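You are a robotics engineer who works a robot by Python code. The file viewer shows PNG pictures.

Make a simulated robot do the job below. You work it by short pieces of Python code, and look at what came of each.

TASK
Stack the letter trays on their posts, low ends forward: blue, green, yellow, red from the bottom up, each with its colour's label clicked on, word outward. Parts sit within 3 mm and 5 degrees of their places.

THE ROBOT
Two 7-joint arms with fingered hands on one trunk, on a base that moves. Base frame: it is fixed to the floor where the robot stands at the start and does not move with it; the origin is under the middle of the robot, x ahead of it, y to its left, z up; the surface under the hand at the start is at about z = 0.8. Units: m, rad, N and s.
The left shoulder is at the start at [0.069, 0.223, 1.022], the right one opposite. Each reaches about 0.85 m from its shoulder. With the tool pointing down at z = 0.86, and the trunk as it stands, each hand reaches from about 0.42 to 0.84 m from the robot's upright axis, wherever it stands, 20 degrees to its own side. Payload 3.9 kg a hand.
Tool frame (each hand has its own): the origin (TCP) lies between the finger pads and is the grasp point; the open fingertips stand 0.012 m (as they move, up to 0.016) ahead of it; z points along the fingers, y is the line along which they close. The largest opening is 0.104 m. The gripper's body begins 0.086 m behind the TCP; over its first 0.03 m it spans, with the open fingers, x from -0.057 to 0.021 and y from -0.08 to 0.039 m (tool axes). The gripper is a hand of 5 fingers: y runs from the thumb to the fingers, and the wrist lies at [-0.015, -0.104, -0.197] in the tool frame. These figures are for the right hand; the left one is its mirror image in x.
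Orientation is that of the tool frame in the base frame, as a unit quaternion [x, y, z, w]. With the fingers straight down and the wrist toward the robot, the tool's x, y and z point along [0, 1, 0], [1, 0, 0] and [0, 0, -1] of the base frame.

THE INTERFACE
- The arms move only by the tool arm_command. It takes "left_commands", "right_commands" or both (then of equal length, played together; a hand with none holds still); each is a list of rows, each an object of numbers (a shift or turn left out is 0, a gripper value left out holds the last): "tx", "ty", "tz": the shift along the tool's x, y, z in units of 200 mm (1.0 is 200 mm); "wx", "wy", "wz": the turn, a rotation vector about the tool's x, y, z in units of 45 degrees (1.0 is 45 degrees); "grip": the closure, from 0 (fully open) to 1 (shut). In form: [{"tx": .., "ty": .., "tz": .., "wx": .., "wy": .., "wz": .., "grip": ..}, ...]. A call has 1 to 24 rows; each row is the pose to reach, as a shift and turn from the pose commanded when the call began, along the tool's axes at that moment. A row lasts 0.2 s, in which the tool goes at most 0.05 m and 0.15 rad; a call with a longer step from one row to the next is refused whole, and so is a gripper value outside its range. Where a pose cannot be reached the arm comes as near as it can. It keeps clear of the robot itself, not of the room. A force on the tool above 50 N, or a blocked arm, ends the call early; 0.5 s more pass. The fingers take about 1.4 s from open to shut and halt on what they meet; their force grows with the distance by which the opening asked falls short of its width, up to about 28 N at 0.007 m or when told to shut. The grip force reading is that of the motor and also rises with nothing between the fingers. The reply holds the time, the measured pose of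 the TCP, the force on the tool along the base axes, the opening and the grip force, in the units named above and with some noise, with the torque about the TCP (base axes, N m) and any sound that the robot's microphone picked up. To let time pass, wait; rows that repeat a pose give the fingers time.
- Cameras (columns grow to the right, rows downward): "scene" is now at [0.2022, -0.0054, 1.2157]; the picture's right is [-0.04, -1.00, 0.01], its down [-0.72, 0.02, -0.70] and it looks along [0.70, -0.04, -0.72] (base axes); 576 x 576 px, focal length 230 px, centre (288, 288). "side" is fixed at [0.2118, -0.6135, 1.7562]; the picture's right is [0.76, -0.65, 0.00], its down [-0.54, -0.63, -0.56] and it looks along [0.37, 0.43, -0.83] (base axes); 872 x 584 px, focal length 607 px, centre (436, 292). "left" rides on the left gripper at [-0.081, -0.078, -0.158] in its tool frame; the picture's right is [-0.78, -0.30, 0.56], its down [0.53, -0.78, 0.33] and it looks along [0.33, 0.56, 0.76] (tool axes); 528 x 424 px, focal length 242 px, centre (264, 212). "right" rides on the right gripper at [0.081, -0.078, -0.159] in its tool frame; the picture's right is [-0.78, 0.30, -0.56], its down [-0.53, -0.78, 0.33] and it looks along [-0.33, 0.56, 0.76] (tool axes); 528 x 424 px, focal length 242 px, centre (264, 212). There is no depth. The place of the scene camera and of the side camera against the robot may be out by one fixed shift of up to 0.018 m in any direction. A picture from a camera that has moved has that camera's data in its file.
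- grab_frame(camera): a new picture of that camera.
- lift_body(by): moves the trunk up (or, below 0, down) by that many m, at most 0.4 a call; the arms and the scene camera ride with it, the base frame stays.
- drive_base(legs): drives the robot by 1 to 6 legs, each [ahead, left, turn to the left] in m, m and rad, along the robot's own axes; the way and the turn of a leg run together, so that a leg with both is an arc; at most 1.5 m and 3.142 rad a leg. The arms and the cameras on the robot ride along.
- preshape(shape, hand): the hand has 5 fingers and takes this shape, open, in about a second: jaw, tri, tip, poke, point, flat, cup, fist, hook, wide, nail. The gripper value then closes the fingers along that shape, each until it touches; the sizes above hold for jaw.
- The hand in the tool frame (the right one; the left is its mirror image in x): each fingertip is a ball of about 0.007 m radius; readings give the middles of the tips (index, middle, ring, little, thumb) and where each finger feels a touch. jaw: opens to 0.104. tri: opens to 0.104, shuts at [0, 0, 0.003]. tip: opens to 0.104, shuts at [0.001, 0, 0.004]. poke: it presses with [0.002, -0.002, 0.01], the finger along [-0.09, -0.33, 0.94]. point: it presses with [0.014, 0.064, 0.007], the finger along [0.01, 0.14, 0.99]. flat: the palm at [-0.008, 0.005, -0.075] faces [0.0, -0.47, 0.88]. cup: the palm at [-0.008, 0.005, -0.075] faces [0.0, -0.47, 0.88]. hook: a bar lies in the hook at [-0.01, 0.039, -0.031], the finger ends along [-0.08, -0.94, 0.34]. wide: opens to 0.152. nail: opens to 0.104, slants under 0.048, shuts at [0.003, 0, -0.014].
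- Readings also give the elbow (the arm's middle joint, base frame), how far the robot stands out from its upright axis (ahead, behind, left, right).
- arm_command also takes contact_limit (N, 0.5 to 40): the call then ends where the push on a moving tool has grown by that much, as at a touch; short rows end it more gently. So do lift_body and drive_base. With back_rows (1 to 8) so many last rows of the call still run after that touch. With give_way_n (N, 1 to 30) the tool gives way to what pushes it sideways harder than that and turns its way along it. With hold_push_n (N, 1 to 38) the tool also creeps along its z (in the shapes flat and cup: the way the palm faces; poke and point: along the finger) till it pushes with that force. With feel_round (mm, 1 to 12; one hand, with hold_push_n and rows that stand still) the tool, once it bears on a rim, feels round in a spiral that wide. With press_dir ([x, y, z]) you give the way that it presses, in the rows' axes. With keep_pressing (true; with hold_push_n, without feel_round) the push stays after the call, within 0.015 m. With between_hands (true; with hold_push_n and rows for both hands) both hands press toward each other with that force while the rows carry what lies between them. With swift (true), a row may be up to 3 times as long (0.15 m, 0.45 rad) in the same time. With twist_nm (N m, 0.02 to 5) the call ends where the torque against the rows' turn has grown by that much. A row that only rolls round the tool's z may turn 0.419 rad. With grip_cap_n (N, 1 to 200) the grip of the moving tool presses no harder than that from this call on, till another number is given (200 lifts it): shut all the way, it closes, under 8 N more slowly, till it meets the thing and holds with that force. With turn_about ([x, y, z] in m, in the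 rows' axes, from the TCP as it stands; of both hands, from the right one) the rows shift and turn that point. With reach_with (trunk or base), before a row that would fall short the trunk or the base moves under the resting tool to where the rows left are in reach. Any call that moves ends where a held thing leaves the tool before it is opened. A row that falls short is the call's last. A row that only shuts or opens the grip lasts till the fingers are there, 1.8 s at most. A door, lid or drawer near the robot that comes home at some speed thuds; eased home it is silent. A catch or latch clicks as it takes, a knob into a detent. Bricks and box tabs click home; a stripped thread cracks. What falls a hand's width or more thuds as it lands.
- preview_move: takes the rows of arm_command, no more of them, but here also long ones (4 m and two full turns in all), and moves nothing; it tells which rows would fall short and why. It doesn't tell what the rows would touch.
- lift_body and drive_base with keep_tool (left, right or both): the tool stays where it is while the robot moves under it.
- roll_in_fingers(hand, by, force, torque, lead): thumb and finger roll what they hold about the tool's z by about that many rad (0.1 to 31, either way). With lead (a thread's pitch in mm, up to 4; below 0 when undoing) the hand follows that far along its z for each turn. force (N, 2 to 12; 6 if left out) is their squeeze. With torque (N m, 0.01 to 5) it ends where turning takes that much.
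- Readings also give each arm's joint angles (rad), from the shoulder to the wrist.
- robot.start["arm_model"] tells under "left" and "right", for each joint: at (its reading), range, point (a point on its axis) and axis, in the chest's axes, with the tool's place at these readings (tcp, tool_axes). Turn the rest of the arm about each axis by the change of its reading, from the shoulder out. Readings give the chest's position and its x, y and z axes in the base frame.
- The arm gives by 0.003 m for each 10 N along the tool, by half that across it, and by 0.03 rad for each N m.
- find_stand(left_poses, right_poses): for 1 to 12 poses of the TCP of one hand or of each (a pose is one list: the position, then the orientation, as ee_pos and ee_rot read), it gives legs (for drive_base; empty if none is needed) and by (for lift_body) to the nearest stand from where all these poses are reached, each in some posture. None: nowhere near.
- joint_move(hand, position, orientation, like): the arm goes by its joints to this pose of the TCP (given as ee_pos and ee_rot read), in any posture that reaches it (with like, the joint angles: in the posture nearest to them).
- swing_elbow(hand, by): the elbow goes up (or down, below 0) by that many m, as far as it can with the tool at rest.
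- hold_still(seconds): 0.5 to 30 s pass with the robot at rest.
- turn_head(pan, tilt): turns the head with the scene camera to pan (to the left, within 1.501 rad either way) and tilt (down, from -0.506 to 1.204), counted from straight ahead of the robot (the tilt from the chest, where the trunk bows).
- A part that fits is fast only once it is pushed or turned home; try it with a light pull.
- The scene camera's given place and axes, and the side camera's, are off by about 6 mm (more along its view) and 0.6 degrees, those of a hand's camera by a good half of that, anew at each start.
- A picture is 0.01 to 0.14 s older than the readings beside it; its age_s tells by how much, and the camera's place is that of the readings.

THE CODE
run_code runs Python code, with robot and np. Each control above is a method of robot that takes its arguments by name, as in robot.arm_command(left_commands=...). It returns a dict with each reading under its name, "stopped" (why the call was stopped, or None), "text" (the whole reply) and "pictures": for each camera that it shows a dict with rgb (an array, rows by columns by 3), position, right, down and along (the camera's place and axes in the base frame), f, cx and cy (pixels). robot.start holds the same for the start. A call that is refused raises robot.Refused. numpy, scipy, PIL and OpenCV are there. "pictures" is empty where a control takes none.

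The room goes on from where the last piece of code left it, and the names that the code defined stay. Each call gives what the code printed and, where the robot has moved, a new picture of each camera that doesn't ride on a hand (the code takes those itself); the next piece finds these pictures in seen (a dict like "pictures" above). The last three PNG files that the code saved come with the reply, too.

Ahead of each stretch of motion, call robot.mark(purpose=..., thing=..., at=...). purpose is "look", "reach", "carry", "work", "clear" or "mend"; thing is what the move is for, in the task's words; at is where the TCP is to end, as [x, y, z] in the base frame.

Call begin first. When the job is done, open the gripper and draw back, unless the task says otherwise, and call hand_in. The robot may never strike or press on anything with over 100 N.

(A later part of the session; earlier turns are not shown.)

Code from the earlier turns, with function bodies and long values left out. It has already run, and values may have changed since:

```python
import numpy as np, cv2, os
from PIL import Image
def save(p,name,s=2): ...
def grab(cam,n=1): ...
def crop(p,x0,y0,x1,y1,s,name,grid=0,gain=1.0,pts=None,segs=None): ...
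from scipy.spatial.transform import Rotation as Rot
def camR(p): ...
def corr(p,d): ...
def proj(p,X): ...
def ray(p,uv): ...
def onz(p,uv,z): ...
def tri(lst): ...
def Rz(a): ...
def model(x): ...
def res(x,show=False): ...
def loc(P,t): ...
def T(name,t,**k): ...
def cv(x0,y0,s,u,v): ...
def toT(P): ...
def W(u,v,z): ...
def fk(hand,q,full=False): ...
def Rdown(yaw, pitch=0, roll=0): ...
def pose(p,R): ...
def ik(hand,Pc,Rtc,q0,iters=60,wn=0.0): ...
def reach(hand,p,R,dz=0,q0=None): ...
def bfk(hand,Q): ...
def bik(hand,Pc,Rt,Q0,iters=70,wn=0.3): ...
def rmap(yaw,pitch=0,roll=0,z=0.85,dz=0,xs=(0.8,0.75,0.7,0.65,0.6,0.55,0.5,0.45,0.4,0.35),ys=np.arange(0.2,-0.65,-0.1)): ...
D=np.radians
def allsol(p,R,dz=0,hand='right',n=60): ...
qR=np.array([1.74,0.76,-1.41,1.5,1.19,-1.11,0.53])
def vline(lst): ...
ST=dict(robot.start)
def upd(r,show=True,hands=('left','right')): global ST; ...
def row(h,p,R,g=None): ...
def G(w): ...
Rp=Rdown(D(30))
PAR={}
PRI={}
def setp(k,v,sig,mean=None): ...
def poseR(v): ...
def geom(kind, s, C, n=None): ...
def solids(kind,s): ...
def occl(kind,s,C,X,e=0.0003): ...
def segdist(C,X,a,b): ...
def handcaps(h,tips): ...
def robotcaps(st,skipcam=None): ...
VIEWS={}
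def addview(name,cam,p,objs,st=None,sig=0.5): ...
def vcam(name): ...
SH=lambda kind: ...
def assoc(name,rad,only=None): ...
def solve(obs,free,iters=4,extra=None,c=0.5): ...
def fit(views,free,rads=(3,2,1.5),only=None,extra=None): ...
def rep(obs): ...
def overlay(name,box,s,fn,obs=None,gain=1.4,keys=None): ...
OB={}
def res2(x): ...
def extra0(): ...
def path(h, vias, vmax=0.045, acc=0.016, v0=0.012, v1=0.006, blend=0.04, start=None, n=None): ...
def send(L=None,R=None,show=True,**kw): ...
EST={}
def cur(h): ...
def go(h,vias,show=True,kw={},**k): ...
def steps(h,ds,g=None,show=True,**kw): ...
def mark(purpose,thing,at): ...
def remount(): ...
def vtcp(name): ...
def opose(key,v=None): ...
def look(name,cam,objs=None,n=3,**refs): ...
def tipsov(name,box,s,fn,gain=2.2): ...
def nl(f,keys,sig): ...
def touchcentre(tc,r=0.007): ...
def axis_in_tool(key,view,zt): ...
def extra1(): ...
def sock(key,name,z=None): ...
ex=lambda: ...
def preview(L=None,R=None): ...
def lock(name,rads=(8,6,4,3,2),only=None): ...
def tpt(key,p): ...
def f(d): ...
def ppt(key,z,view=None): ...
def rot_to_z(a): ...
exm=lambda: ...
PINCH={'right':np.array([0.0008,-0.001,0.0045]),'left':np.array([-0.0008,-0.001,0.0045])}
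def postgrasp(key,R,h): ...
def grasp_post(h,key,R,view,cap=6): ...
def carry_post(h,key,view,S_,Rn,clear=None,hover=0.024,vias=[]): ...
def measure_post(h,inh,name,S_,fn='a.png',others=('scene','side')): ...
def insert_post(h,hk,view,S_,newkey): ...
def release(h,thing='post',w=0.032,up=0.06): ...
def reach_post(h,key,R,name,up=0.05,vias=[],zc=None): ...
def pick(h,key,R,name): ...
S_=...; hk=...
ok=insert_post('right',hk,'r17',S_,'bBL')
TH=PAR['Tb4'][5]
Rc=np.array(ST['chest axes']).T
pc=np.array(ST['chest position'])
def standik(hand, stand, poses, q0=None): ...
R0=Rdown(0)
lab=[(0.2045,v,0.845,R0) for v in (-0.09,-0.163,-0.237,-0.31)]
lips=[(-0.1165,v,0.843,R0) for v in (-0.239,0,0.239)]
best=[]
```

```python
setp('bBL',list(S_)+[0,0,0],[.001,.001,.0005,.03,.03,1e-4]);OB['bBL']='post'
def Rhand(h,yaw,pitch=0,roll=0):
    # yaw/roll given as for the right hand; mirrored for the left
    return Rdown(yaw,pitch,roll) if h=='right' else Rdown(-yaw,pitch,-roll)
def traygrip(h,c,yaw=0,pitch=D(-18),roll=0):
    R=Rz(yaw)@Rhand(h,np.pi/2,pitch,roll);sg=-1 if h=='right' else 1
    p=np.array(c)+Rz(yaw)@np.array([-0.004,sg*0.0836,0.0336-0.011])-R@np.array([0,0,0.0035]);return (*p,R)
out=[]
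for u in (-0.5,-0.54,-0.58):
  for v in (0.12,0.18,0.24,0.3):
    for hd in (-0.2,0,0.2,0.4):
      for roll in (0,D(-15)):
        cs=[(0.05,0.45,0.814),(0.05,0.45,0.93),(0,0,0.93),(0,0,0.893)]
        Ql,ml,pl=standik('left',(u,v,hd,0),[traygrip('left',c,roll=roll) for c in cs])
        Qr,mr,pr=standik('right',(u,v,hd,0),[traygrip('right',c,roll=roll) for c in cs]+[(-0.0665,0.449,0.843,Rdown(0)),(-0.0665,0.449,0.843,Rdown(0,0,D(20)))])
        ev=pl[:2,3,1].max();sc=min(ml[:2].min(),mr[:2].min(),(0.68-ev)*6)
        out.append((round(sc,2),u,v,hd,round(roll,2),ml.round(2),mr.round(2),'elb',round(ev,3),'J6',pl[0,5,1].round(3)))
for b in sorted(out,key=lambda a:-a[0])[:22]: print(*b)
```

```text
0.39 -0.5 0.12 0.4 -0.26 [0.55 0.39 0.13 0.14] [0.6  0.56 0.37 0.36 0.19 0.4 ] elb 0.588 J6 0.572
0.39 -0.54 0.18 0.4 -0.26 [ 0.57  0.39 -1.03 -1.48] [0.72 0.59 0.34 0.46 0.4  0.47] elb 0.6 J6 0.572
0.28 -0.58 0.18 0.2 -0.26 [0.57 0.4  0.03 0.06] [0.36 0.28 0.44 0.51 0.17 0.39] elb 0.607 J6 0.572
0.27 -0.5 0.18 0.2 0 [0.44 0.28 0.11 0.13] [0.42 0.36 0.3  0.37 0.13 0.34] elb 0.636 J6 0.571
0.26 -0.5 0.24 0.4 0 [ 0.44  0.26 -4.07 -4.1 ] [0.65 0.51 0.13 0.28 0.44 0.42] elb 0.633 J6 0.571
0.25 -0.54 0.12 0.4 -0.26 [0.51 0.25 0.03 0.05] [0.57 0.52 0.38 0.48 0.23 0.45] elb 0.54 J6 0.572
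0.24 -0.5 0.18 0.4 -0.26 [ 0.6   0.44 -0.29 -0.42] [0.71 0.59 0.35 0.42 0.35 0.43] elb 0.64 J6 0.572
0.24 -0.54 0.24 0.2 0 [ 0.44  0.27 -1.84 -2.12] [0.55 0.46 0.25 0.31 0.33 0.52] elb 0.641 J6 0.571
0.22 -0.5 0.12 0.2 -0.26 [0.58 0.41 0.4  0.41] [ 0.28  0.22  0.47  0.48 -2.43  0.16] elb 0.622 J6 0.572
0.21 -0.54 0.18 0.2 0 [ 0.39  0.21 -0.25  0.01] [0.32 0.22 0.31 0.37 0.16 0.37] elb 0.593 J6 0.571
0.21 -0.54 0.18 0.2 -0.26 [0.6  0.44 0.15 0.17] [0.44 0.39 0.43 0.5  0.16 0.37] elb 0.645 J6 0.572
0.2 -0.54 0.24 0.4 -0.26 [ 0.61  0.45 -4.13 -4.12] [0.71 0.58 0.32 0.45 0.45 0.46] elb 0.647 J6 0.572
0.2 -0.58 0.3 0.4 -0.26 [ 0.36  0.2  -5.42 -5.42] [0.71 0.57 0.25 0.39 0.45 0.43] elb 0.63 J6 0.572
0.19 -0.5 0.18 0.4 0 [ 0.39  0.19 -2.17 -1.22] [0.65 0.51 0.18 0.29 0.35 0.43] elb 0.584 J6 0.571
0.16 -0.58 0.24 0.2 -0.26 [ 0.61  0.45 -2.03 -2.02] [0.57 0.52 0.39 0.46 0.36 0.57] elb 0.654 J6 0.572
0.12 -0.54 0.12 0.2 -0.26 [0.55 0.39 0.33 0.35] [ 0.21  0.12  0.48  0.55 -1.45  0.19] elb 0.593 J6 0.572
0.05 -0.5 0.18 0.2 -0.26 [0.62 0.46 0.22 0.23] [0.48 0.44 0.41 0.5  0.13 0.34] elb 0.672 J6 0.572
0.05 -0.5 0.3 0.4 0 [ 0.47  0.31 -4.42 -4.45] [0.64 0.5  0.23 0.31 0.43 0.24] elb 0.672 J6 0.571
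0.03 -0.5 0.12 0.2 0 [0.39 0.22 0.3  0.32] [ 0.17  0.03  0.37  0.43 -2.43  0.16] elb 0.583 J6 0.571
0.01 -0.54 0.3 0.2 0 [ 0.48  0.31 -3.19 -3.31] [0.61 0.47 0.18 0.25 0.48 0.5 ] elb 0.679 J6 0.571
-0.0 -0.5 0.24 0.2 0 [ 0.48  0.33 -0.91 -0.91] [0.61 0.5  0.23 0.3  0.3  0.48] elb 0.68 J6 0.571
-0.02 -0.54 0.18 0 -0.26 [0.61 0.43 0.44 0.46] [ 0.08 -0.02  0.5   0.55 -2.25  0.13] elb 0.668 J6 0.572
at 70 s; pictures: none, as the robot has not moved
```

```python
def segseg(a,b,c,d,n=14):
    s=np.linspace(0,1,n)[:,None];P=a+(b-a)*s;e=d-c;t=np.clip((P-c)@e/max(e@e,1e-12),0,1)[:,None];return np.linalg.norm(P-(c+e*t),axis=1).min()
JAW=[[0.006,0.02,0.004],[-0.011,0.02,0.004],[-0.027,0.02,0],[-0.042,0.022,-0.012],[0,-0.02,0.003]]
def armcaps(h,pts,p,R):
    m=np.array([1,1,1.]) if h=='right' else np.array([-1,1,1.]);cm=p+R@(np.array([.081,-.078,-.159])*m)
    K=[(p+R@a,p+R@b,r) for a,b,r in handcaps(h,np.array(JAW)*m)]
    return K+[(pts[1],pts[3],.05),(pts[3],pts[3]+1e-4,.065),(pts[3],pts[5],.042),(pts[5],pts[6],.048),(cm,cm+1e-4,.026),(cm,pts[6],.008)]
def capdist(K1,K2): return min(segseg(a,b,c,d)-r-s for a,b,r in K1 for c,d,s in K2)
stA=(-0.57,0.08,0,0)
pl,Rl=np.array(ST['left_ee_pos']),Rot.from_quat(ST['left_ee_rot']).as_matrix();ptl=pc+fk('left',ST['left_joint angles'],True)[2]@Rc.T
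sh=np.array([stA[0],stA[1],0]);KL=armcaps('left',ptl+sh,pl+sh,Rl)
poses=[(-0.1165,0.24,z,Rdown(0,0,D(r))) for z in (0.84,0.88,0.92) for r in (0,15)]+[(0.0,0.16,0.92,R0),(0.05,0.03,0.95,R0)]+[(0.2005,v,0.84,R0) for v in (-0.09,-0.163,-0.237,-0.31)]+[(0.2005,-0.31,0.9,R0)]+[(-0.1165,v,0.84,R0) for v in (0,-0.24)]
Q,m,pts=standik('right',stA,poses)
for ps,q,mm,pt in zip(poses,Q,m,pts): print(ps[:3],q.round(2),round(mm,2),'clear',round(capdist(armcaps('right',pt,np.array(ps[:3]),ps[3]),KL),3))
```

```text
(-0.1165, 0.24, 0.84) [ 2.04 -0.16 -1.73  1.63  1.18 -1.51  1.84] 0.24 clear 0.039
(-0.1165, 0.24, 0.84) [ 1.88  0.01 -1.62  1.81  0.96 -1.45  1.96] 0.41 clear 0.078
(-0.1165, 0.24, 0.88) [ 2.15 -0.15 -1.7   1.62  1.29 -1.5   1.8 ] 0.25 clear 0.032
(-0.1165, 0.24, 0.88) [ 2.    0.01 -1.6   1.8   1.08 -1.43  1.95] 0.41 clear 0.062
(-0.1165, 0.24, 0.92) [ 2.24 -0.15 -1.67  1.59  1.38 -1.5   1.75] 0.26 clear 0.014
(-0.1165, 0.24, 0.92) [ 2.11  0.01 -1.58  1.77  1.2  -1.42  1.91] 0.41 clear 0.043
(0.0, 0.16, 0.92) [ 2.08  0.08 -1.63  1.45  1.23 -1.45  1.41] 0.48 clear 0.024
(0.05, 0.03, 0.95) [ 2.07  0.39 -1.56  1.5   1.24 -1.42  1.14] 0.59 clear 0.095
(0.2005, -0.09, 0.84) [ 1.74  0.31 -1.37  0.8   1.1  -1.11  0.53] 0.72 clear 0.253
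(0.2005, -0.163, 0.84) [ 1.74  0.44 -1.34  0.8   1.16 -1.08  0.4 ] 0.77 clear 0.321
(0.2005, -0.237, 0.84) [ 1.73  0.51 -1.31  0.71  1.24 -1.05  0.21] 0.68 clear 0.346
(0.2005, -0.31, 0.84) [ 1.75  0.51 -1.26  0.47  1.34 -1.03 -0.07] 0.44 clear 0.346
(0.2005, -0.31, 0.9) [ 1.86  0.46 -1.26  0.37  1.35 -1.12 -0.13] 0.33 clear 0.346
(-0.1165, 0, 0.84) [ 2.    0.62 -1.72  2.26  1.05 -1.5   1.69] 0.25 clear 0.229
(-0.1165, -0.24, 0.84) [ 1.65  1.45 -1.35  2.28  1.12 -1.22  0.9 ] 0.23 clear 0.346
at 70 s; pictures: none, as the robot has not moved
```

```python
p,R=cur('right');mark('clear','post',p+[0,0,0.15])
steps('right',[(0,0,0)],G(0.05),show=False)
r=upd(robot.lift_body(by=0.15));EST.clear()
for k in ('chest position','chest axes','trunk travel left (down, up)','stands out'): print(k,r[k])
Rc=np.array(ST['chest axes']).T;pc=np.array(ST['chest position'])
for u in (-0.53,-0.55,-0.57):
    Q,m,pts=standik('right',(u,0.08,0,0),poses);print(u,m.round(2))
```

```text
t 73.7 stopped: None
  left [0.5783, 0.1813, 1.2214] T [0.1147 0.4075 1.2214] [0.707, 0.707, 0.0, 0.0] F [0.2, -1.0, -0.9] M [-0.03, 0.03, -0.01] w 0.1037 gf 0.1 elbowT [-0.092  0.598  1.184] q [1.564, 0.349, -0.597, 1.381, 0.731, -1.977, 0.518]
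  right [0.6198, -0.1327, 1.0331] T [0.0875 0.092  1.0331] [0.499, 0.866, 0.008, 0.013] F [-0.2, 0.8, 0.9] M [0.0, -0.03, 0.0] w 0.0507 gf 0.0 elbowT [-0.27  -0.077  1.122] q [1.365, 0.527, -0.998, 1.382, 1.114, -1.3, 0.192]
chest position [-0.017, -0.0004, 1.1817]
chest axes [[0.9993, 0.0, -0.0372], [0.0, 1.0, 0.0001], [0.0372, -0.0001, 0.9993]]
trunk travel left (down, up) [-0.296, 0.095]
stands out [0.67, 0.369, 0.401, 0.454]
-0.53 [ 0.25  0.42  0.25  0.42  0.24  0.41  0.47  0.7   0.42  0.42  0.12 -0.16 -0.05  0.4   0.38]
-0.55 [ 0.26  0.42  0.25  0.42  0.25  0.42  0.46  0.73 -0.11 -0.1  -0.17 -0.39 -0.29  0.47  0.45]
-0.57 [ 0.25  0.41  0.26  0.42  0.26  0.42  0.43  0.73 -0.35 -0.35 -0.41 -0.71 -0.61  0.53  0.52]
at 74 s; pictures: scene, side
```

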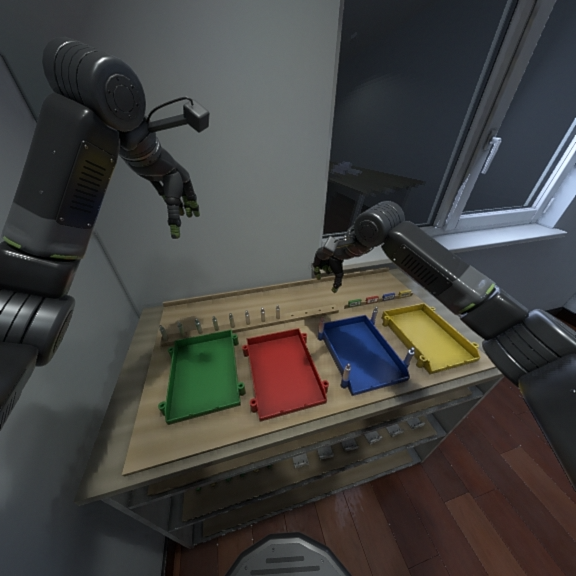

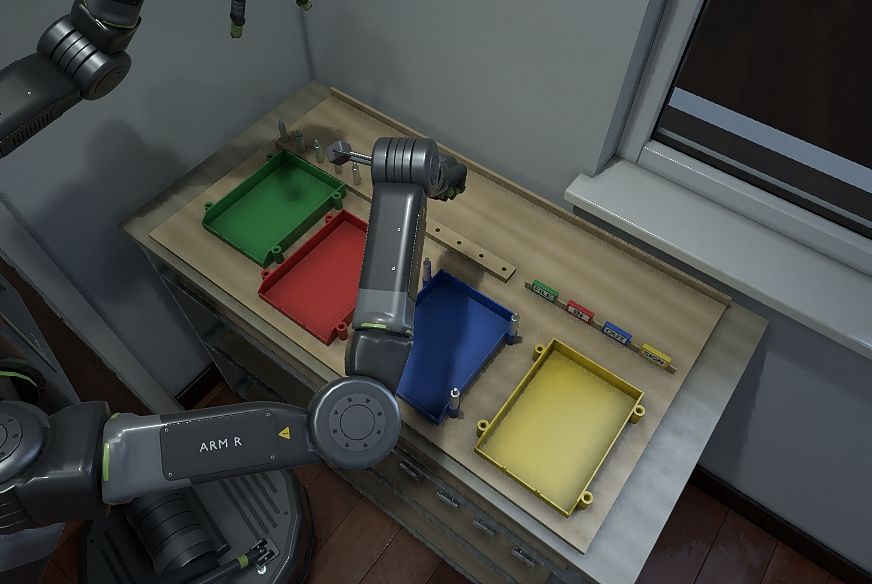

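```python
for u in (-0.48,-0.495,-0.51):
  for v in (0.06,0.09):
    Q,m,pts=standik('right',(u,v,0,0),poses);print(u,v,m.round(2))
def basepose():
    Rcc=np.array(ST['chest axes']).T;hd=np.arctan2(Rcc[1,0],Rcc[0,0]);b=np.array(ST['chest position'])-Rz(hd)@[pc[0],0,0];return b[:2],hd
def legto(u,v,hd):
    b,h0=basepose();d=(Rz(h0).T@np.r_[W(u,v,0)[:2]-b,0])[:2];th=TH+hd-h0
    V=np.array([[np.sin(th),np.cos(th)-1],[1-np.cos(th),np.sin(th)]])/th if abs(th)>1e-4 else np.eye(2)
    a=np.linalg.solve(V,d);return [float(a[0]),float(a[1]),float(th)]
print(basepose(),legto(-0.50,0.075,0))
def rel(stand,P,R):
    b,h0=basepose();u,v,hd=stand[:3];Q=Rz(h0-hd);return np.r_[b,0]+Q@(np.array(P)-[u,v,0]),Q@R
print(robot.find_stand(right_poses=[pose(*rel((-0.5,0.075,0),ps[:3],ps[3])) for ps in [poses[i] for i in (0,4,8,11,12,13,14)]])['text'])
```

```text
-0.48 0.06 [ 0.17  0.35  0.16  0.33  0.15  0.32  0.44  0.63  0.76  0.9   0.9   0.77  0.87  0.29 -1.59]
-0.48 0.09 [0.26 0.44 0.24 0.42 0.23 0.41 0.53 0.64 0.82 0.94 0.86 0.68 0.79 0.24 0.24]
-0.495 0.06 [0.18 0.35 0.17 0.34 0.16 0.33 0.43 0.65 0.71 0.84 0.78 0.62 0.74 0.33 0.25]
-0.495 0.09 [0.27 0.44 0.25 0.43 0.25 0.42 0.52 0.66 0.77 0.82 0.73 0.5  0.65 0.28 0.29]
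-0.51 0.06 [0.19 0.36 0.18 0.35 0.18 0.34 0.43 0.67 0.64 0.7  0.63 0.4  0.58 0.37 0.3 ]
-0.51 0.09 [0.28 0.45 0.27 0.44 0.26 0.43 0.52 0.68 0.69 0.68 0.56 0.09 0.45 0.33 0.33]
(array([ 0.    , -0.0004]), np.float64(0.0)) [0.019601016453807206, -0.2799267716316451, 0.21741385157090803]
legs: [[0.0, -0.075, 0.0], [0.0, 0.0, 0.262]]
by: 0.0
at 74 s; pictures: scene, side
```

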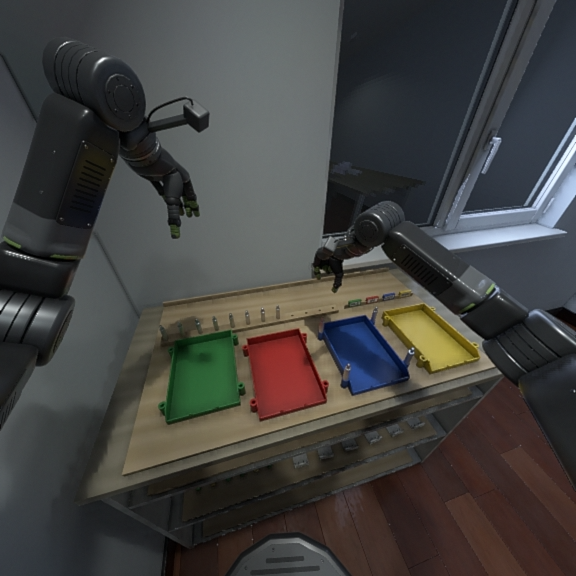

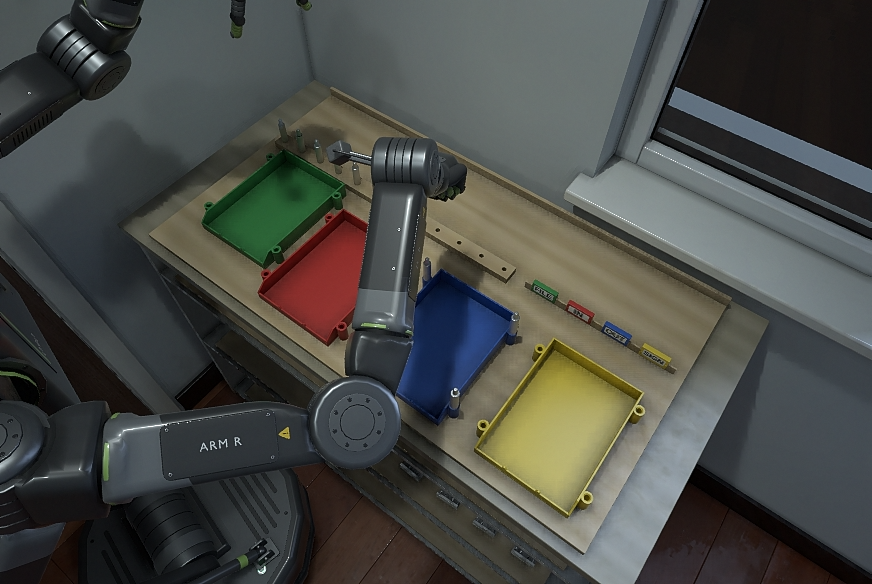

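```python
def test(stand,ps,h='right'):
    t=preview(**{h[0].upper():[rel(stand,ps[:3],ps[3])]});return t.split('\n'+h+' fingertips')[0][:260]
for i in (0,1,4,5,8,11,12,13,14): print(poses[i][:3],i,test((-0.5,0.075,0),poses[i]))
```

```text
(-0.1165, 0.24, 0.84) 0 every row is in reach
(-0.1165, 0.24, 0.84) 1 every row is in reach
(-0.1165, 0.24, 0.92) 4 every row is in reach
(-0.1165, 0.24, 0.92) 5 every row is in reach
(0.2005, -0.09, 0.84) 8 every row is in reach
(0.2005, -0.31, 0.84) 11 every row is in reach
(0.2005, -0.31, 0.9) 12 every row is in reach
(-0.1165, 0, 0.84) 13 every row is in reach
(-0.1165, -0.24, 0.84) 14 every row is in reach
at 74 s; pictures: scene, side
```

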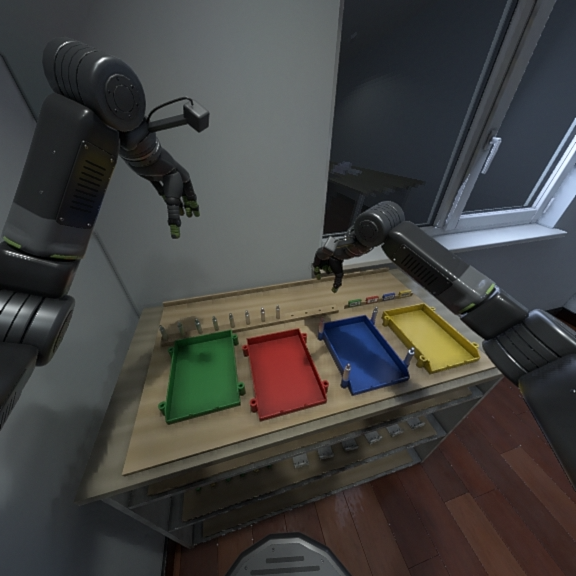

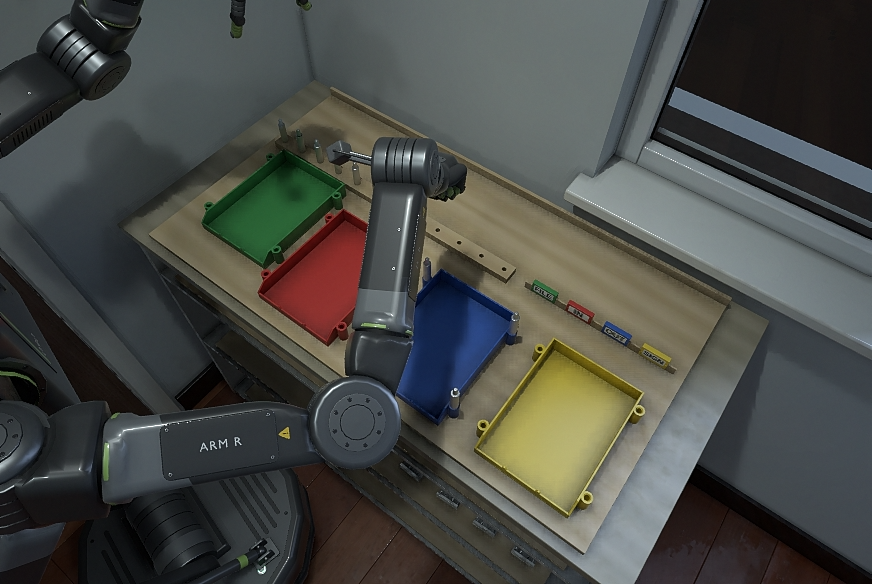

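```python
def labelgrasp(key,R,h='right'): return PAR[key][:3]-[0,0,0.008]-R@np.array([0.0007,-0.001,0.0036])
Rl_=Rdown(TH)
mark('reach','yellow label',labelgrasp('Ly',Rl_))
r=upd(robot.drive_base(legs=[legto(-0.497,0.08,0)]));EST.clear()
print(r['robot x, y, heading'],basepose(),toT(np.r_[basepose()[0],0]),basepose()[1]-TH,r['chest position'],r['chest axes'])
look('r18','right');look('scene18','scene');look('side18','side');look('l18','left')
for v in ('r18','scene18'): obs=lock(v,(5,3,2,1.5));rep(obs);print(PAR['v_'+v]*1000)
overlay('r18',(0,0,528,424),2.5,'a.png')
```

```text
t 76.2 stopped: None
  left [0.5787, 0.0288, 1.2224] T [0.0822 0.2585 1.2224] [0.629, 0.777, 0.0, -0.001] F [0.1, 0.2, -0.6] M [0.03, 0.01, -0.03] w 0.1037 gf 0.1 elbowT [-0.163  0.407  1.184] q [1.567, 0.347, -0.599, 1.382, 0.733, -1.979, 0.52]
  right [0.684, -0.2663, 1.0356] T [ 0.1214 -0.0523  1.0356] [0.404, 0.915, 0.01, 0.012] F [0.1, 0.4, 0.1] M [0.05, 0.01, -0.01] w 0.0507 gf 0.0 elbowT [-0.194 -0.291  1.124] q [1.367, 0.527, -0.998, 1.384, 1.115, -1.302, 0.192]
[0.052, -0.2654, 0.208] (array([ 0.0505, -0.2673]), np.float64(0.2108976439797663)) [-0.4974  0.0833  0.    ] -0.006516207591141743 [0.0339, -0.2709, 1.1808] [[0.9772, 0.2092, -0.0368], [-0.2093, 0.9778, 0.001], [0.0362, 0.0067, 0.9993]]
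r18 900 med|r| 0.17; 
[ 0.5407 -0.707  -0.2095 -1.0289  0.2223 -0.6828]
scene18 1970 med|r| 0.31; 
[-0.8716 -0.4315 -2.3022 -1.7125  0.2908 -0.8091]
at 76 s; pictures: scene, side, a.png
```

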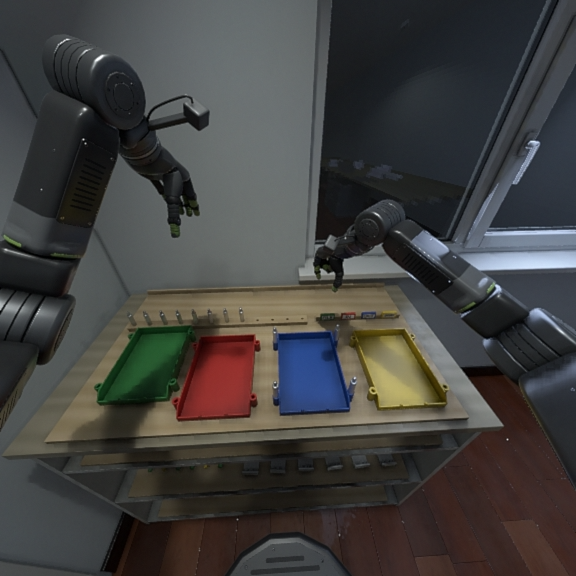

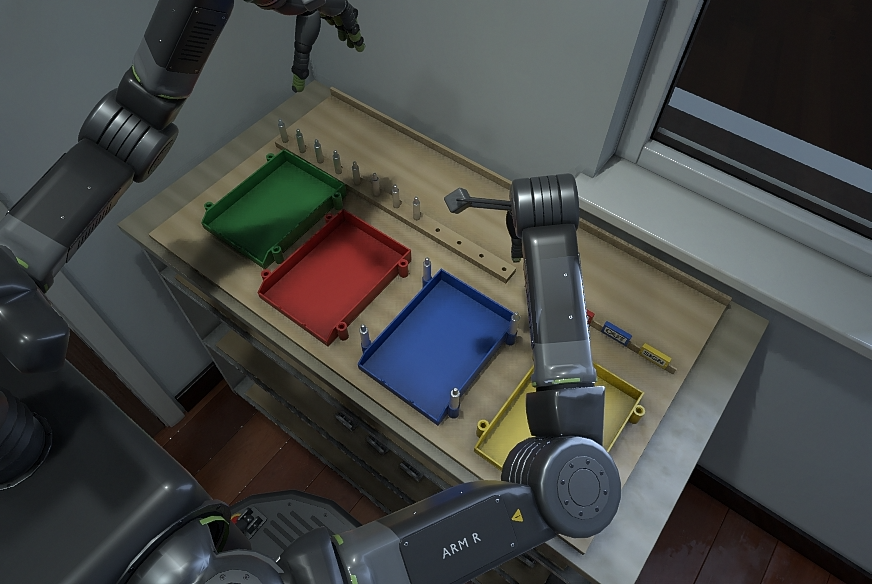

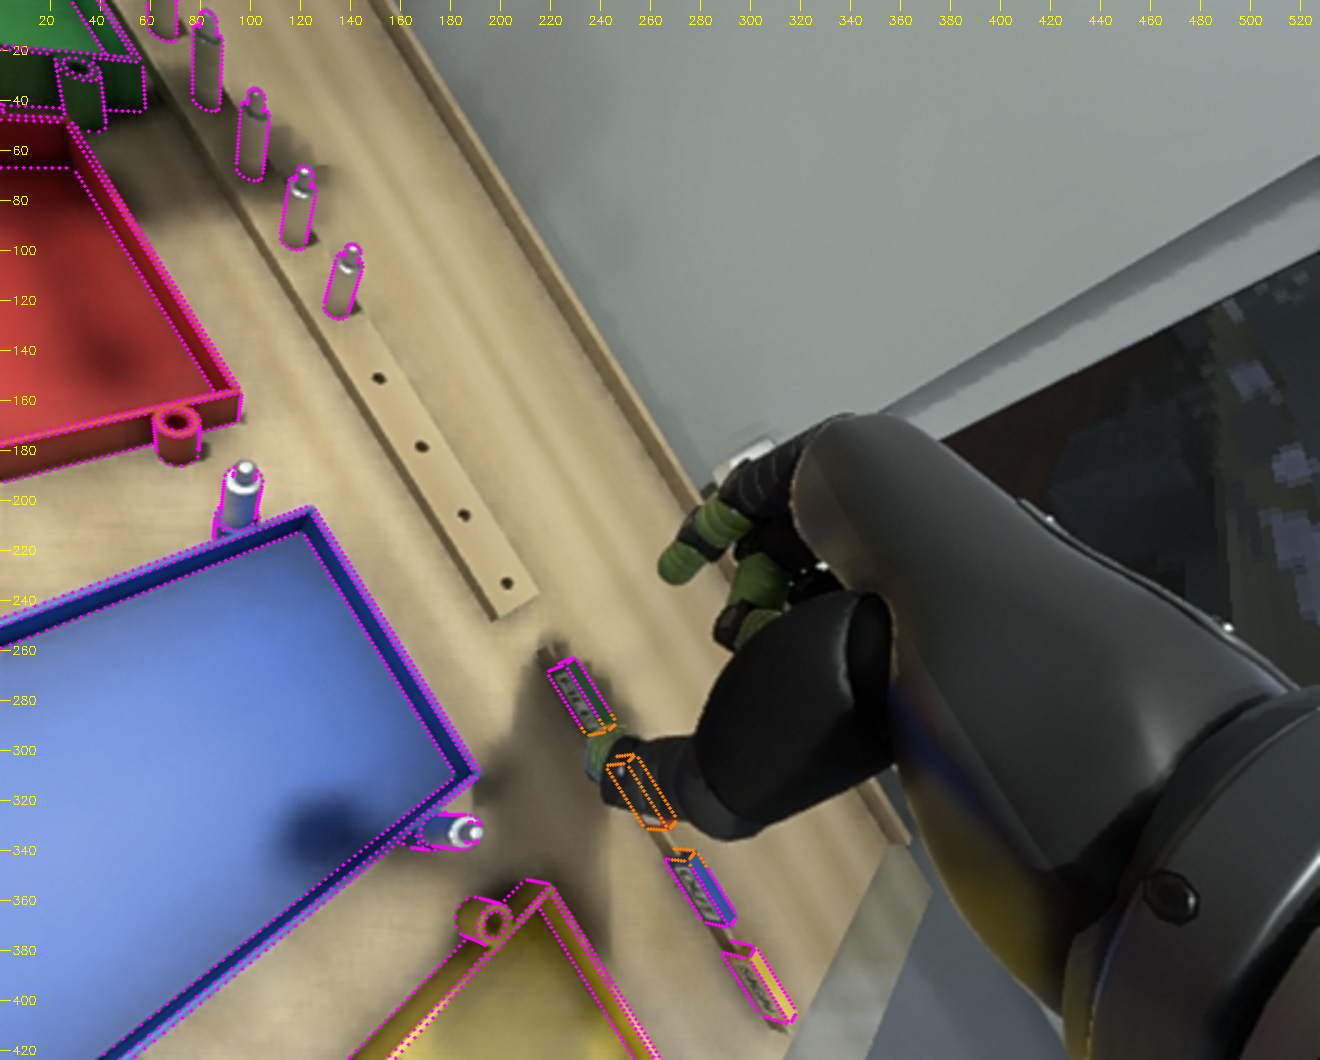

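```python
def reach_label(key,name,thing,vias=[]):
    pg=labelgrasp(key,Rl_);mark('reach',thing,pg)
    x=path('right',vias+[(pg+[0,0,0.075],Rl_,0.028),(pg+[0,0,0.024],None,None)],blend=0.035,v0=0.01)
    r=send(R=x);look(name,'right',n=3);obs=lock(name,(4,2,1.5));rep(obs)
    old=PAR[key].copy();PRI[key]=(old.copy(),np.array([.001,.001,.0001,.003,.01,.01]));fit([name],[key],(1.5,1.2),only=[key]);print('label moved',(PAR[key]-old)*1000,'off',(vtcp(name)[0]-labelgrasp(key,Rl_))*1000);return r
EST['right']=vtcp('r18')
r=reach_label('Ly','r19','yellow label')
tipsov('r19',(170,190,320,330),7,'a.png',gain=1.6)
```

```text
t 79.5 stopped: None
  right [0.8192, -0.5, 0.8645] T [ 0.203  -0.3097  0.8645] [0.625, 0.781, -0.003, 0.0] F [-0.1, 0.1, 0.6] M [0.0, -0.01, -0.02] w 0.0241 gf 0.1 elbowT [-0.203 -0.294  1.086] q [1.23, 0.524, -0.92, 0.569, 1.063, -0.883, -0.077]
  extra {"right joints allow a turn about the tool's z of": [1.047, -0.175]}
r19 338 med|r| 0.17; 
label moved [ 0.0744 -0.2275  0.0008  0.3126 -5.0296  0.1723] off [ 1.2587  0.1622 22.989 ]
at 80 s; pictures: scene, side, a.png
```

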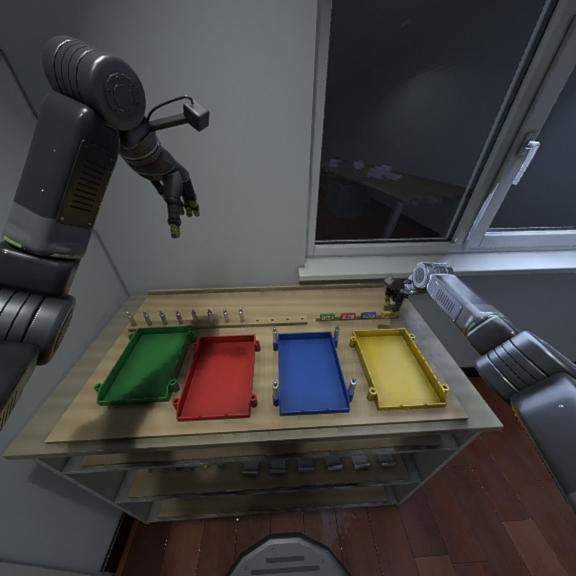

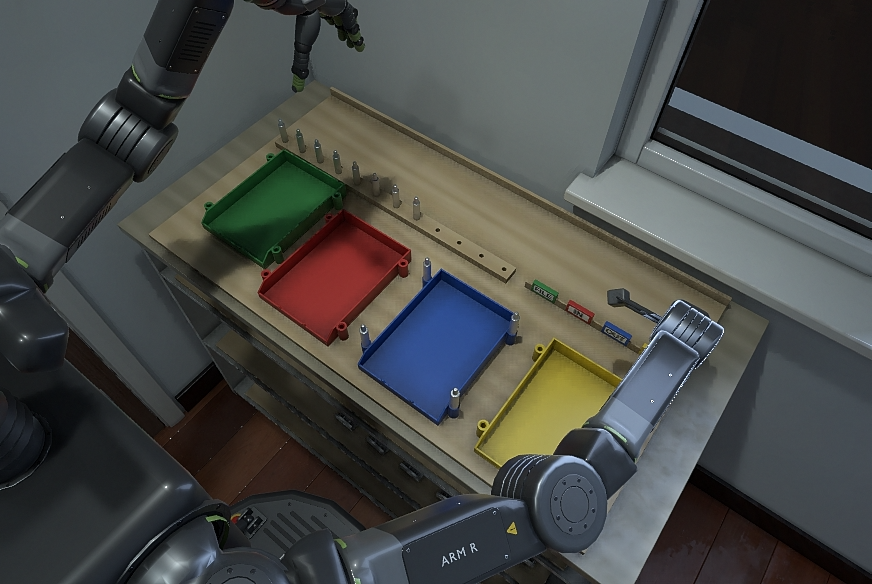

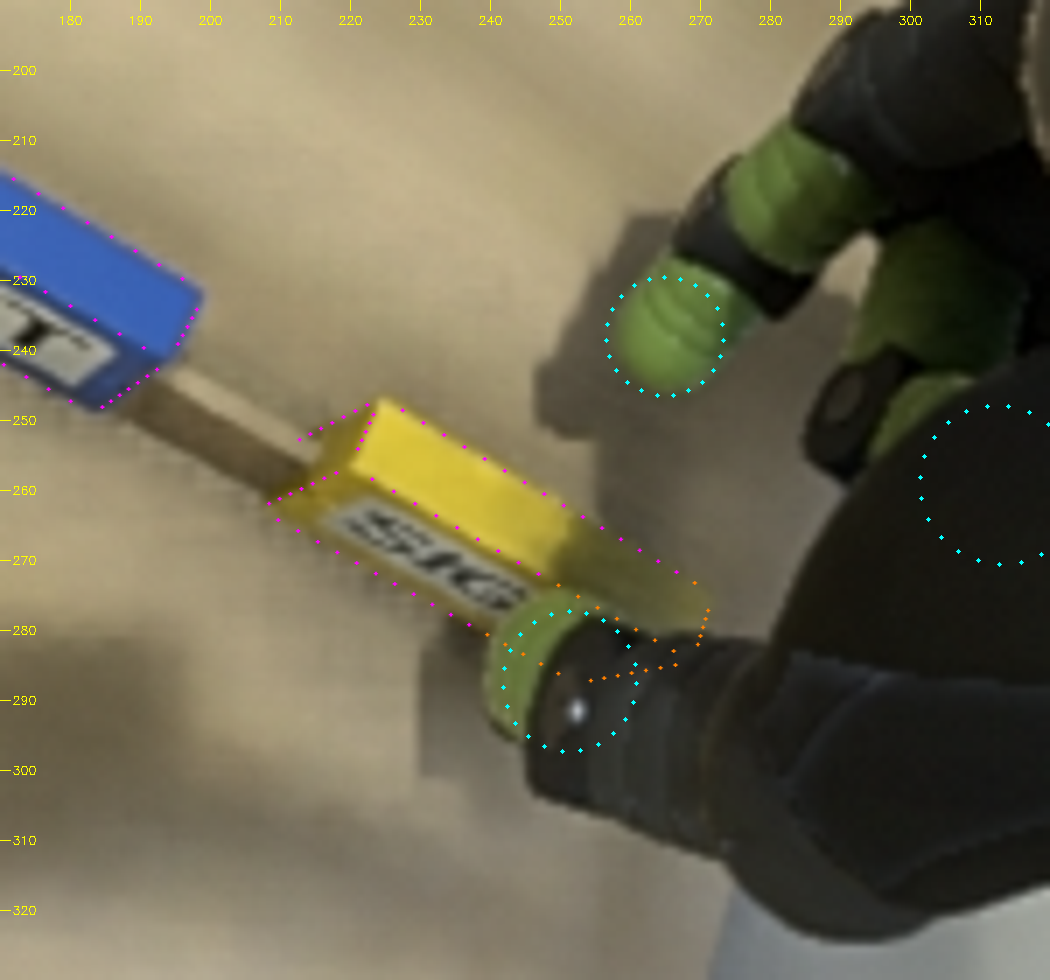

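```python
def grasp_label(key,name):
    EST['right']=vtcp(name);p=EST['right'][0];pg=labelgrasp(key,Rl_)
    send(R=[(np.r_[pg[:2],pg[2]+f*(p[2]-pg[2])],Rl_,None) for f in (0.65,0.3,0.08,0.0)],show=False)
    r=steps('right',[(0,0,0)],1.0,grip_cap_n=6);print(r['right_fingertips'])
    look(name+'g','right',n=3);lock(name+'g',(3,2,1.5));p,R=vtcp(name+'g');print('label in tool',R.T@(PAR[key][:3]-p)*1000);return r
r=grasp_label('Ly','r19')
tipsov('r19g',(200,200,320,310),9,'a.png',gain=1.8)
```

```text
t 82.1 stopped: None
  right [0.8161, -0.5002, 0.8399] T [ 0.1999 -0.3092  0.8399] [0.627, 0.779, 0.005, 0.001] F [-0.1, 0.2, -0.5] M [-0.03, -0.01, -0.02] w 0.0036 gf 6.0 elbowT [-0.207 -0.289  1.075] q [1.192, 0.513, -0.909, 0.552, 1.063, -0.834, -0.082]
  extra {'left_mean force': [0.02, -0.1, 0.09], 'right_mean force': [0.33, 0.1, -0.04], 'right_touch': [[0.0007, 0.0048, 0.0038], None, None, None, [-0.0004, -0.0049, 0.0028]], "right joints allow a turn about the tool's z of": [0.873, -0.175]}
[[0.0014, 0.0084, 0.0052], [-0.0088, -0.0026, -0.0525], [-0.0251, -0.0076, -0.0602], [-0.0356, -0.0068, -0.0664], [-0.0005, -0.0117, 0.003]]
label in tool [-0.1852  0.3625 -4.4266]
at 82 s; pictures: scene, side, a.png
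```

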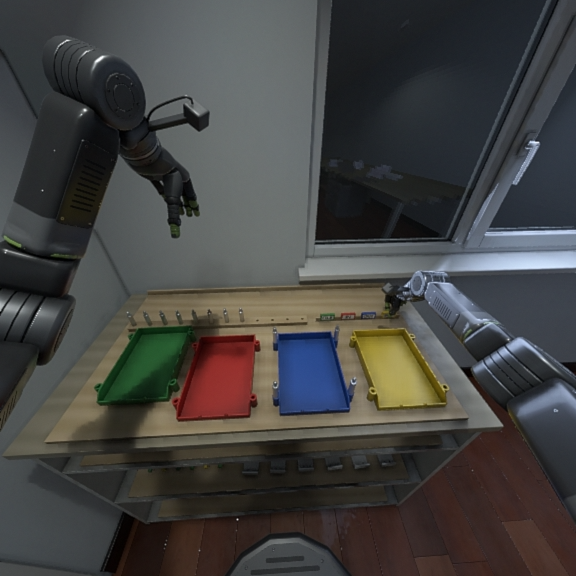

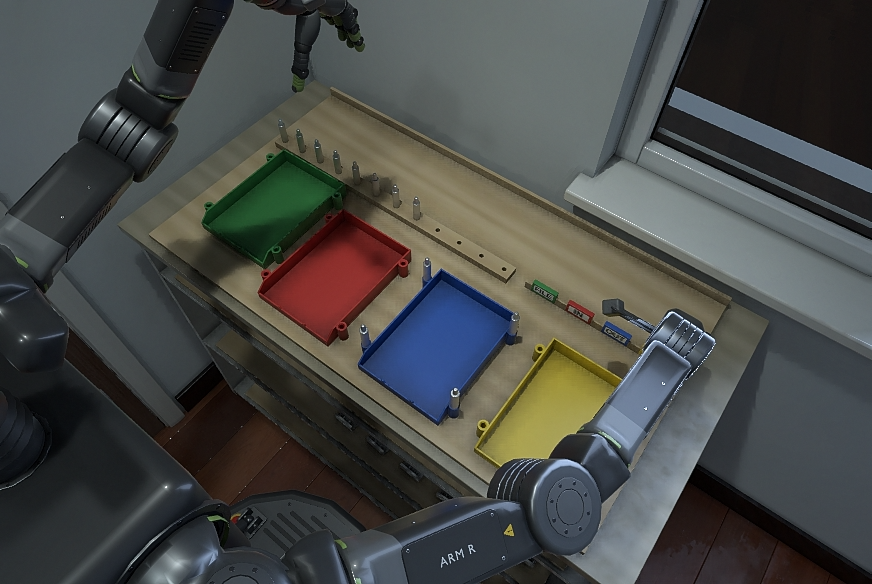

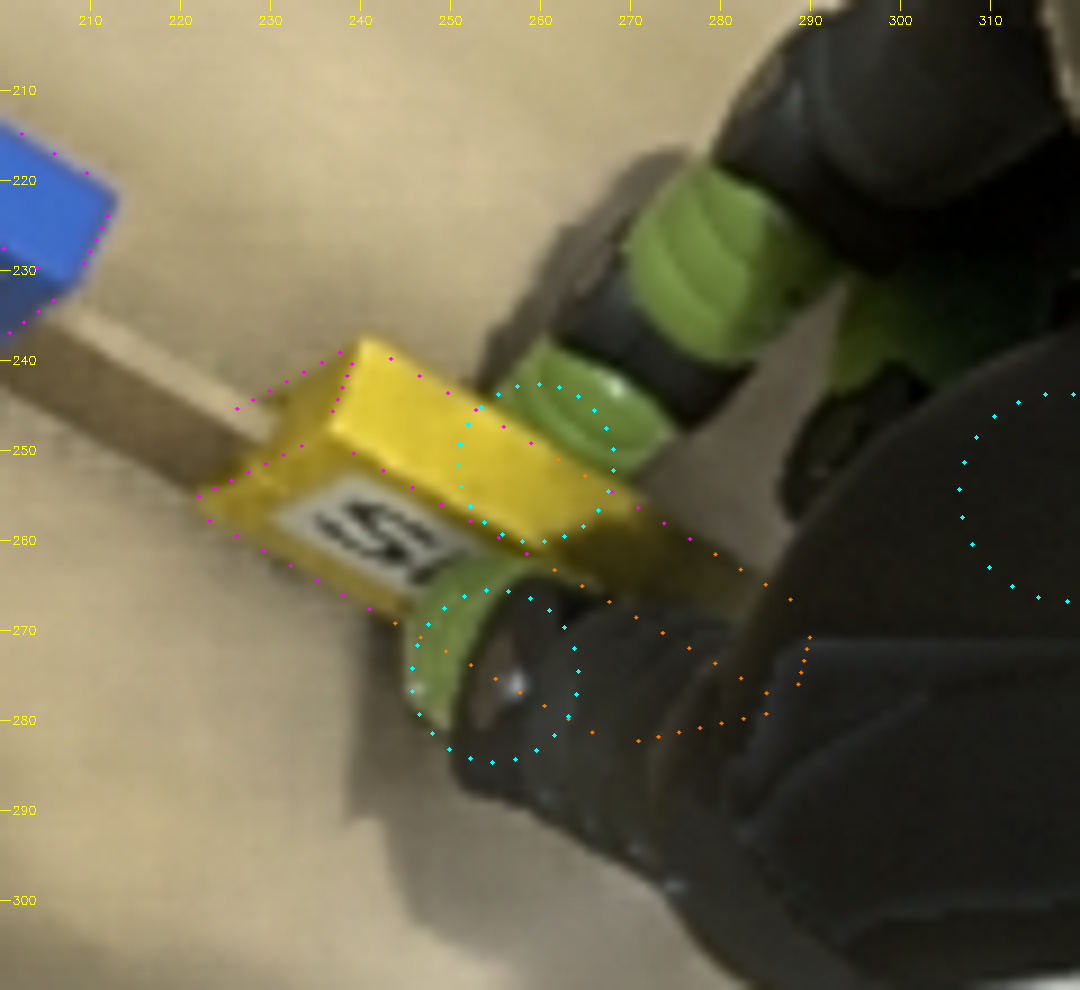

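```python
def lipseat(tk):
    s=PAR['s_tray'];return tpt(tk,[-s[0]+0.0015,0,0.0302])
def carry_label(key,view,tk,thing,vias=[],zc=0.895,Rn=None):
    p,R=vtcp(view);EST['right']=(p,R);inh=R.T@(PAR[key][:3]-p);Rn=Rdown(PAR[tk][5]) if Rn is None else Rn;tgt=lipseat(tk)-Rn@inh
    mark('carry',thing,tgt)
    x=path('right',[(np.r_[p[:2],zc],R,None)]+vias+[(np.r_[tgt[:2],zc],Rn,None),(tgt+[0,0,0.024],None,None)],v0=0.005,blend=0.028)
    r=send(R=x);OB.pop(key);return inh,r
def measure_label(inh,name,tk,fn='a.png',others=('scene','side'),rads=(5,4,3,2)):
    look(name,'right');obs=lock(name,(4,2,1.5));rep(obs);p,R=vtcp(name);hk='H'+name
    setp(hk,list(p+R@inh)+[0,0,np.arctan2(R[1,1],R[0,1])],[.003,.003,.0005,.04,.08,.06]);vs=[name]
    for c in others:
        look(c+name,c,n=4,right=name);vs.append(c+name)
        if c=='scene': lock(c+name,(3,2,1.2))
    for v in vs: VIEWS[v]['objs'][hk]='label'
    exm=lambda:nl(lambda:(axis_in_tool(hk,name,0.0036)-inh)[:2],[hk],0.0008)
    fit([name],[hk],rads,only=[hk],extra=exm);obs,sd=fit(vs,[hk],(1.5,1.2),only=[hk],extra=exm);rep(obs)
    Rt=Rz(PAR[tk][5]);print('slot-lip',Rt.T@(ppt(hk,-0.027)-lipseat(tk)+[0,0,0.0136])*1000,'axis',Rt.T@opose(hk)[1][:,2],'yaw',PAR[hk][5]-PAR[tk][5],'sd',sd[hk]*1000,'in tool',axis_in_tool(hk,name,0.0036)*1000,inh*1000)
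    u=proj(vcam(name),ppt(hk,-0.02)).round();ims=[overlay(name,(u[0]-60,u[1]-45,u[0]+40,u[1]+35),8,None,gain=1.5)]
    for c in others:
        u=proj(vcam(c+name),ppt(hk,-0.02)).round();ims.append(overlay(c+name,(u[0]-22,u[1]-40,u[0]+22,u[1]+40),8,None,keys=[hk],gain=1.6))
    m=min(i.shape[0] for i in ims);Image.fromarray(np.hstack([i[:m] for i in ims])).save(fn);return hk
inh,r=carry_label('Ly','r19g','Ty','yellow label')
hk=measure_label(inh,'r20','Ty')
```

```text
t 85.2 stopped: None
  right [0.4895, -0.5024, 0.8628] T [-0.1194 -0.2409  0.8628] [0.626, 0.78, -0.001, 0.003] F [0.1, -0.7, -0.5] M [0.0, -0.02, -0.01] w 0.0017 gf 5.7 elbowT [-0.437 -0.46   1.132] q [0.613, 1.417, -0.981, 2.264, 0.635, -0.974, 1.072]
  extra {'right_touch': [[0.0013, 0.0045, 0.004], None, None, None, [0.0006, -0.0054, 0.0036]], "right joints allow a turn about the tool's z of": [1.92, -3.84]}
r20 758 med|r| 0.23; 
r20 38 med|r| 0.12; scener20 4 med|r| 0.66; 
slot-lip [ 0.1925 -2.1661  8.3295] axis [-0.0776  0.0439  0.996 ] yaw 0.0074064496074211505 sd [ 0.3258  0.1832  0.4705 12.6933  9.7345 14.2362] in tool [-0.858   1.0884  3.6   ] [-0.1852  0.3625 -4.4266]
at 85 s; pictures: scene, side, a.png
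```

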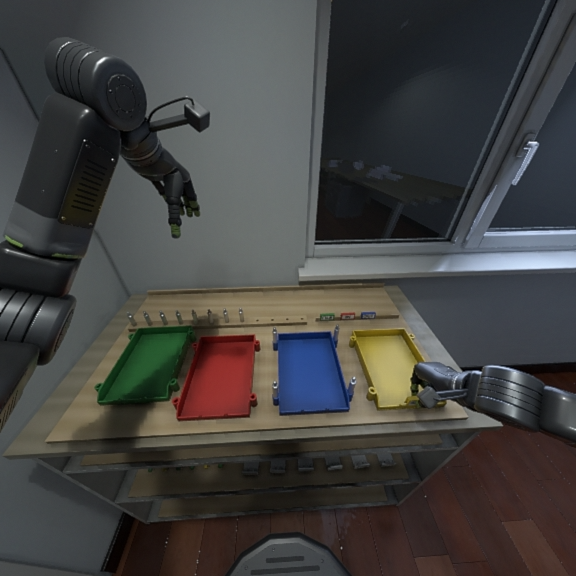

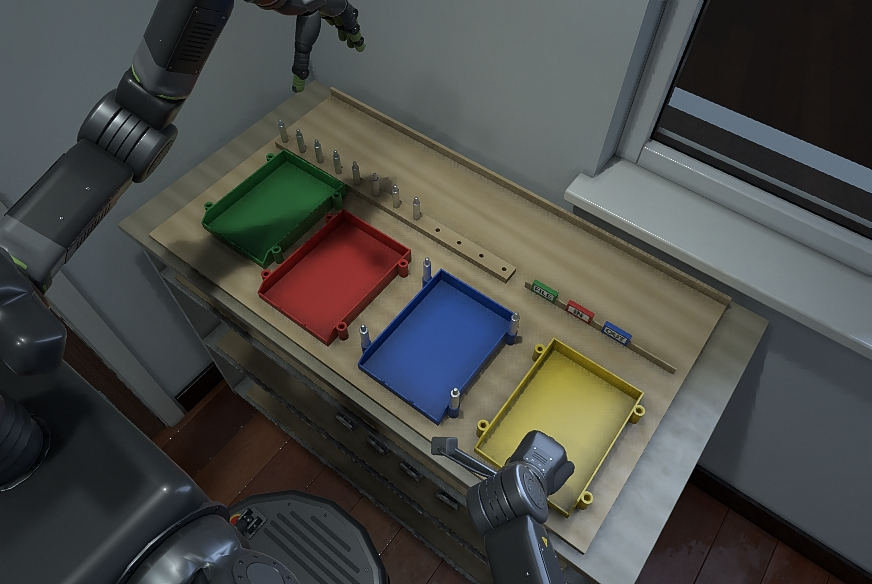

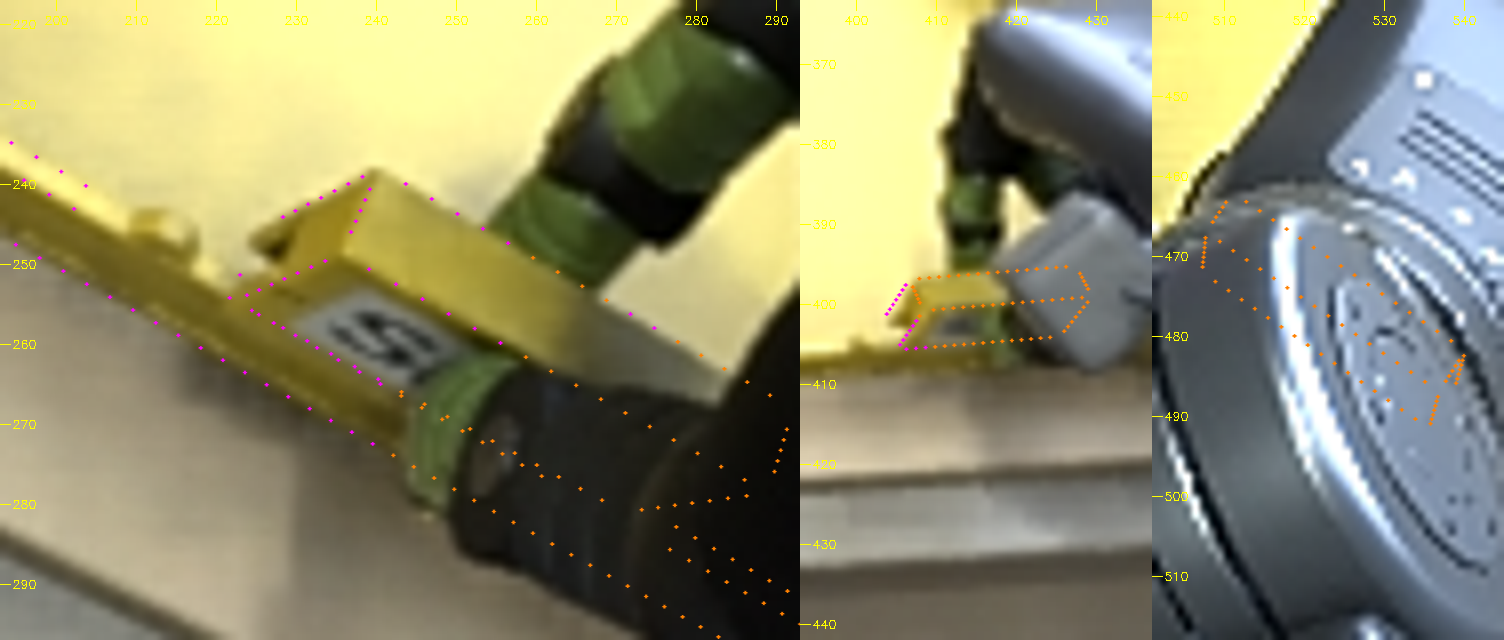

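```python
a=crop(VIEWS['r19g']['p'],205,228,265,278,12,None,10,1.5);b=crop(VIEWS['r20']['p'],205,228,265,278,12,None,10,1.1)
Image.fromarray(np.hstack([a,b])).save('a.png')
overlay('r20',(0,60,330,340),4,'b.png',gain=1.0,keys=['Ty'])
```

```text
at 85 s; pictures: a.png, b.png
```

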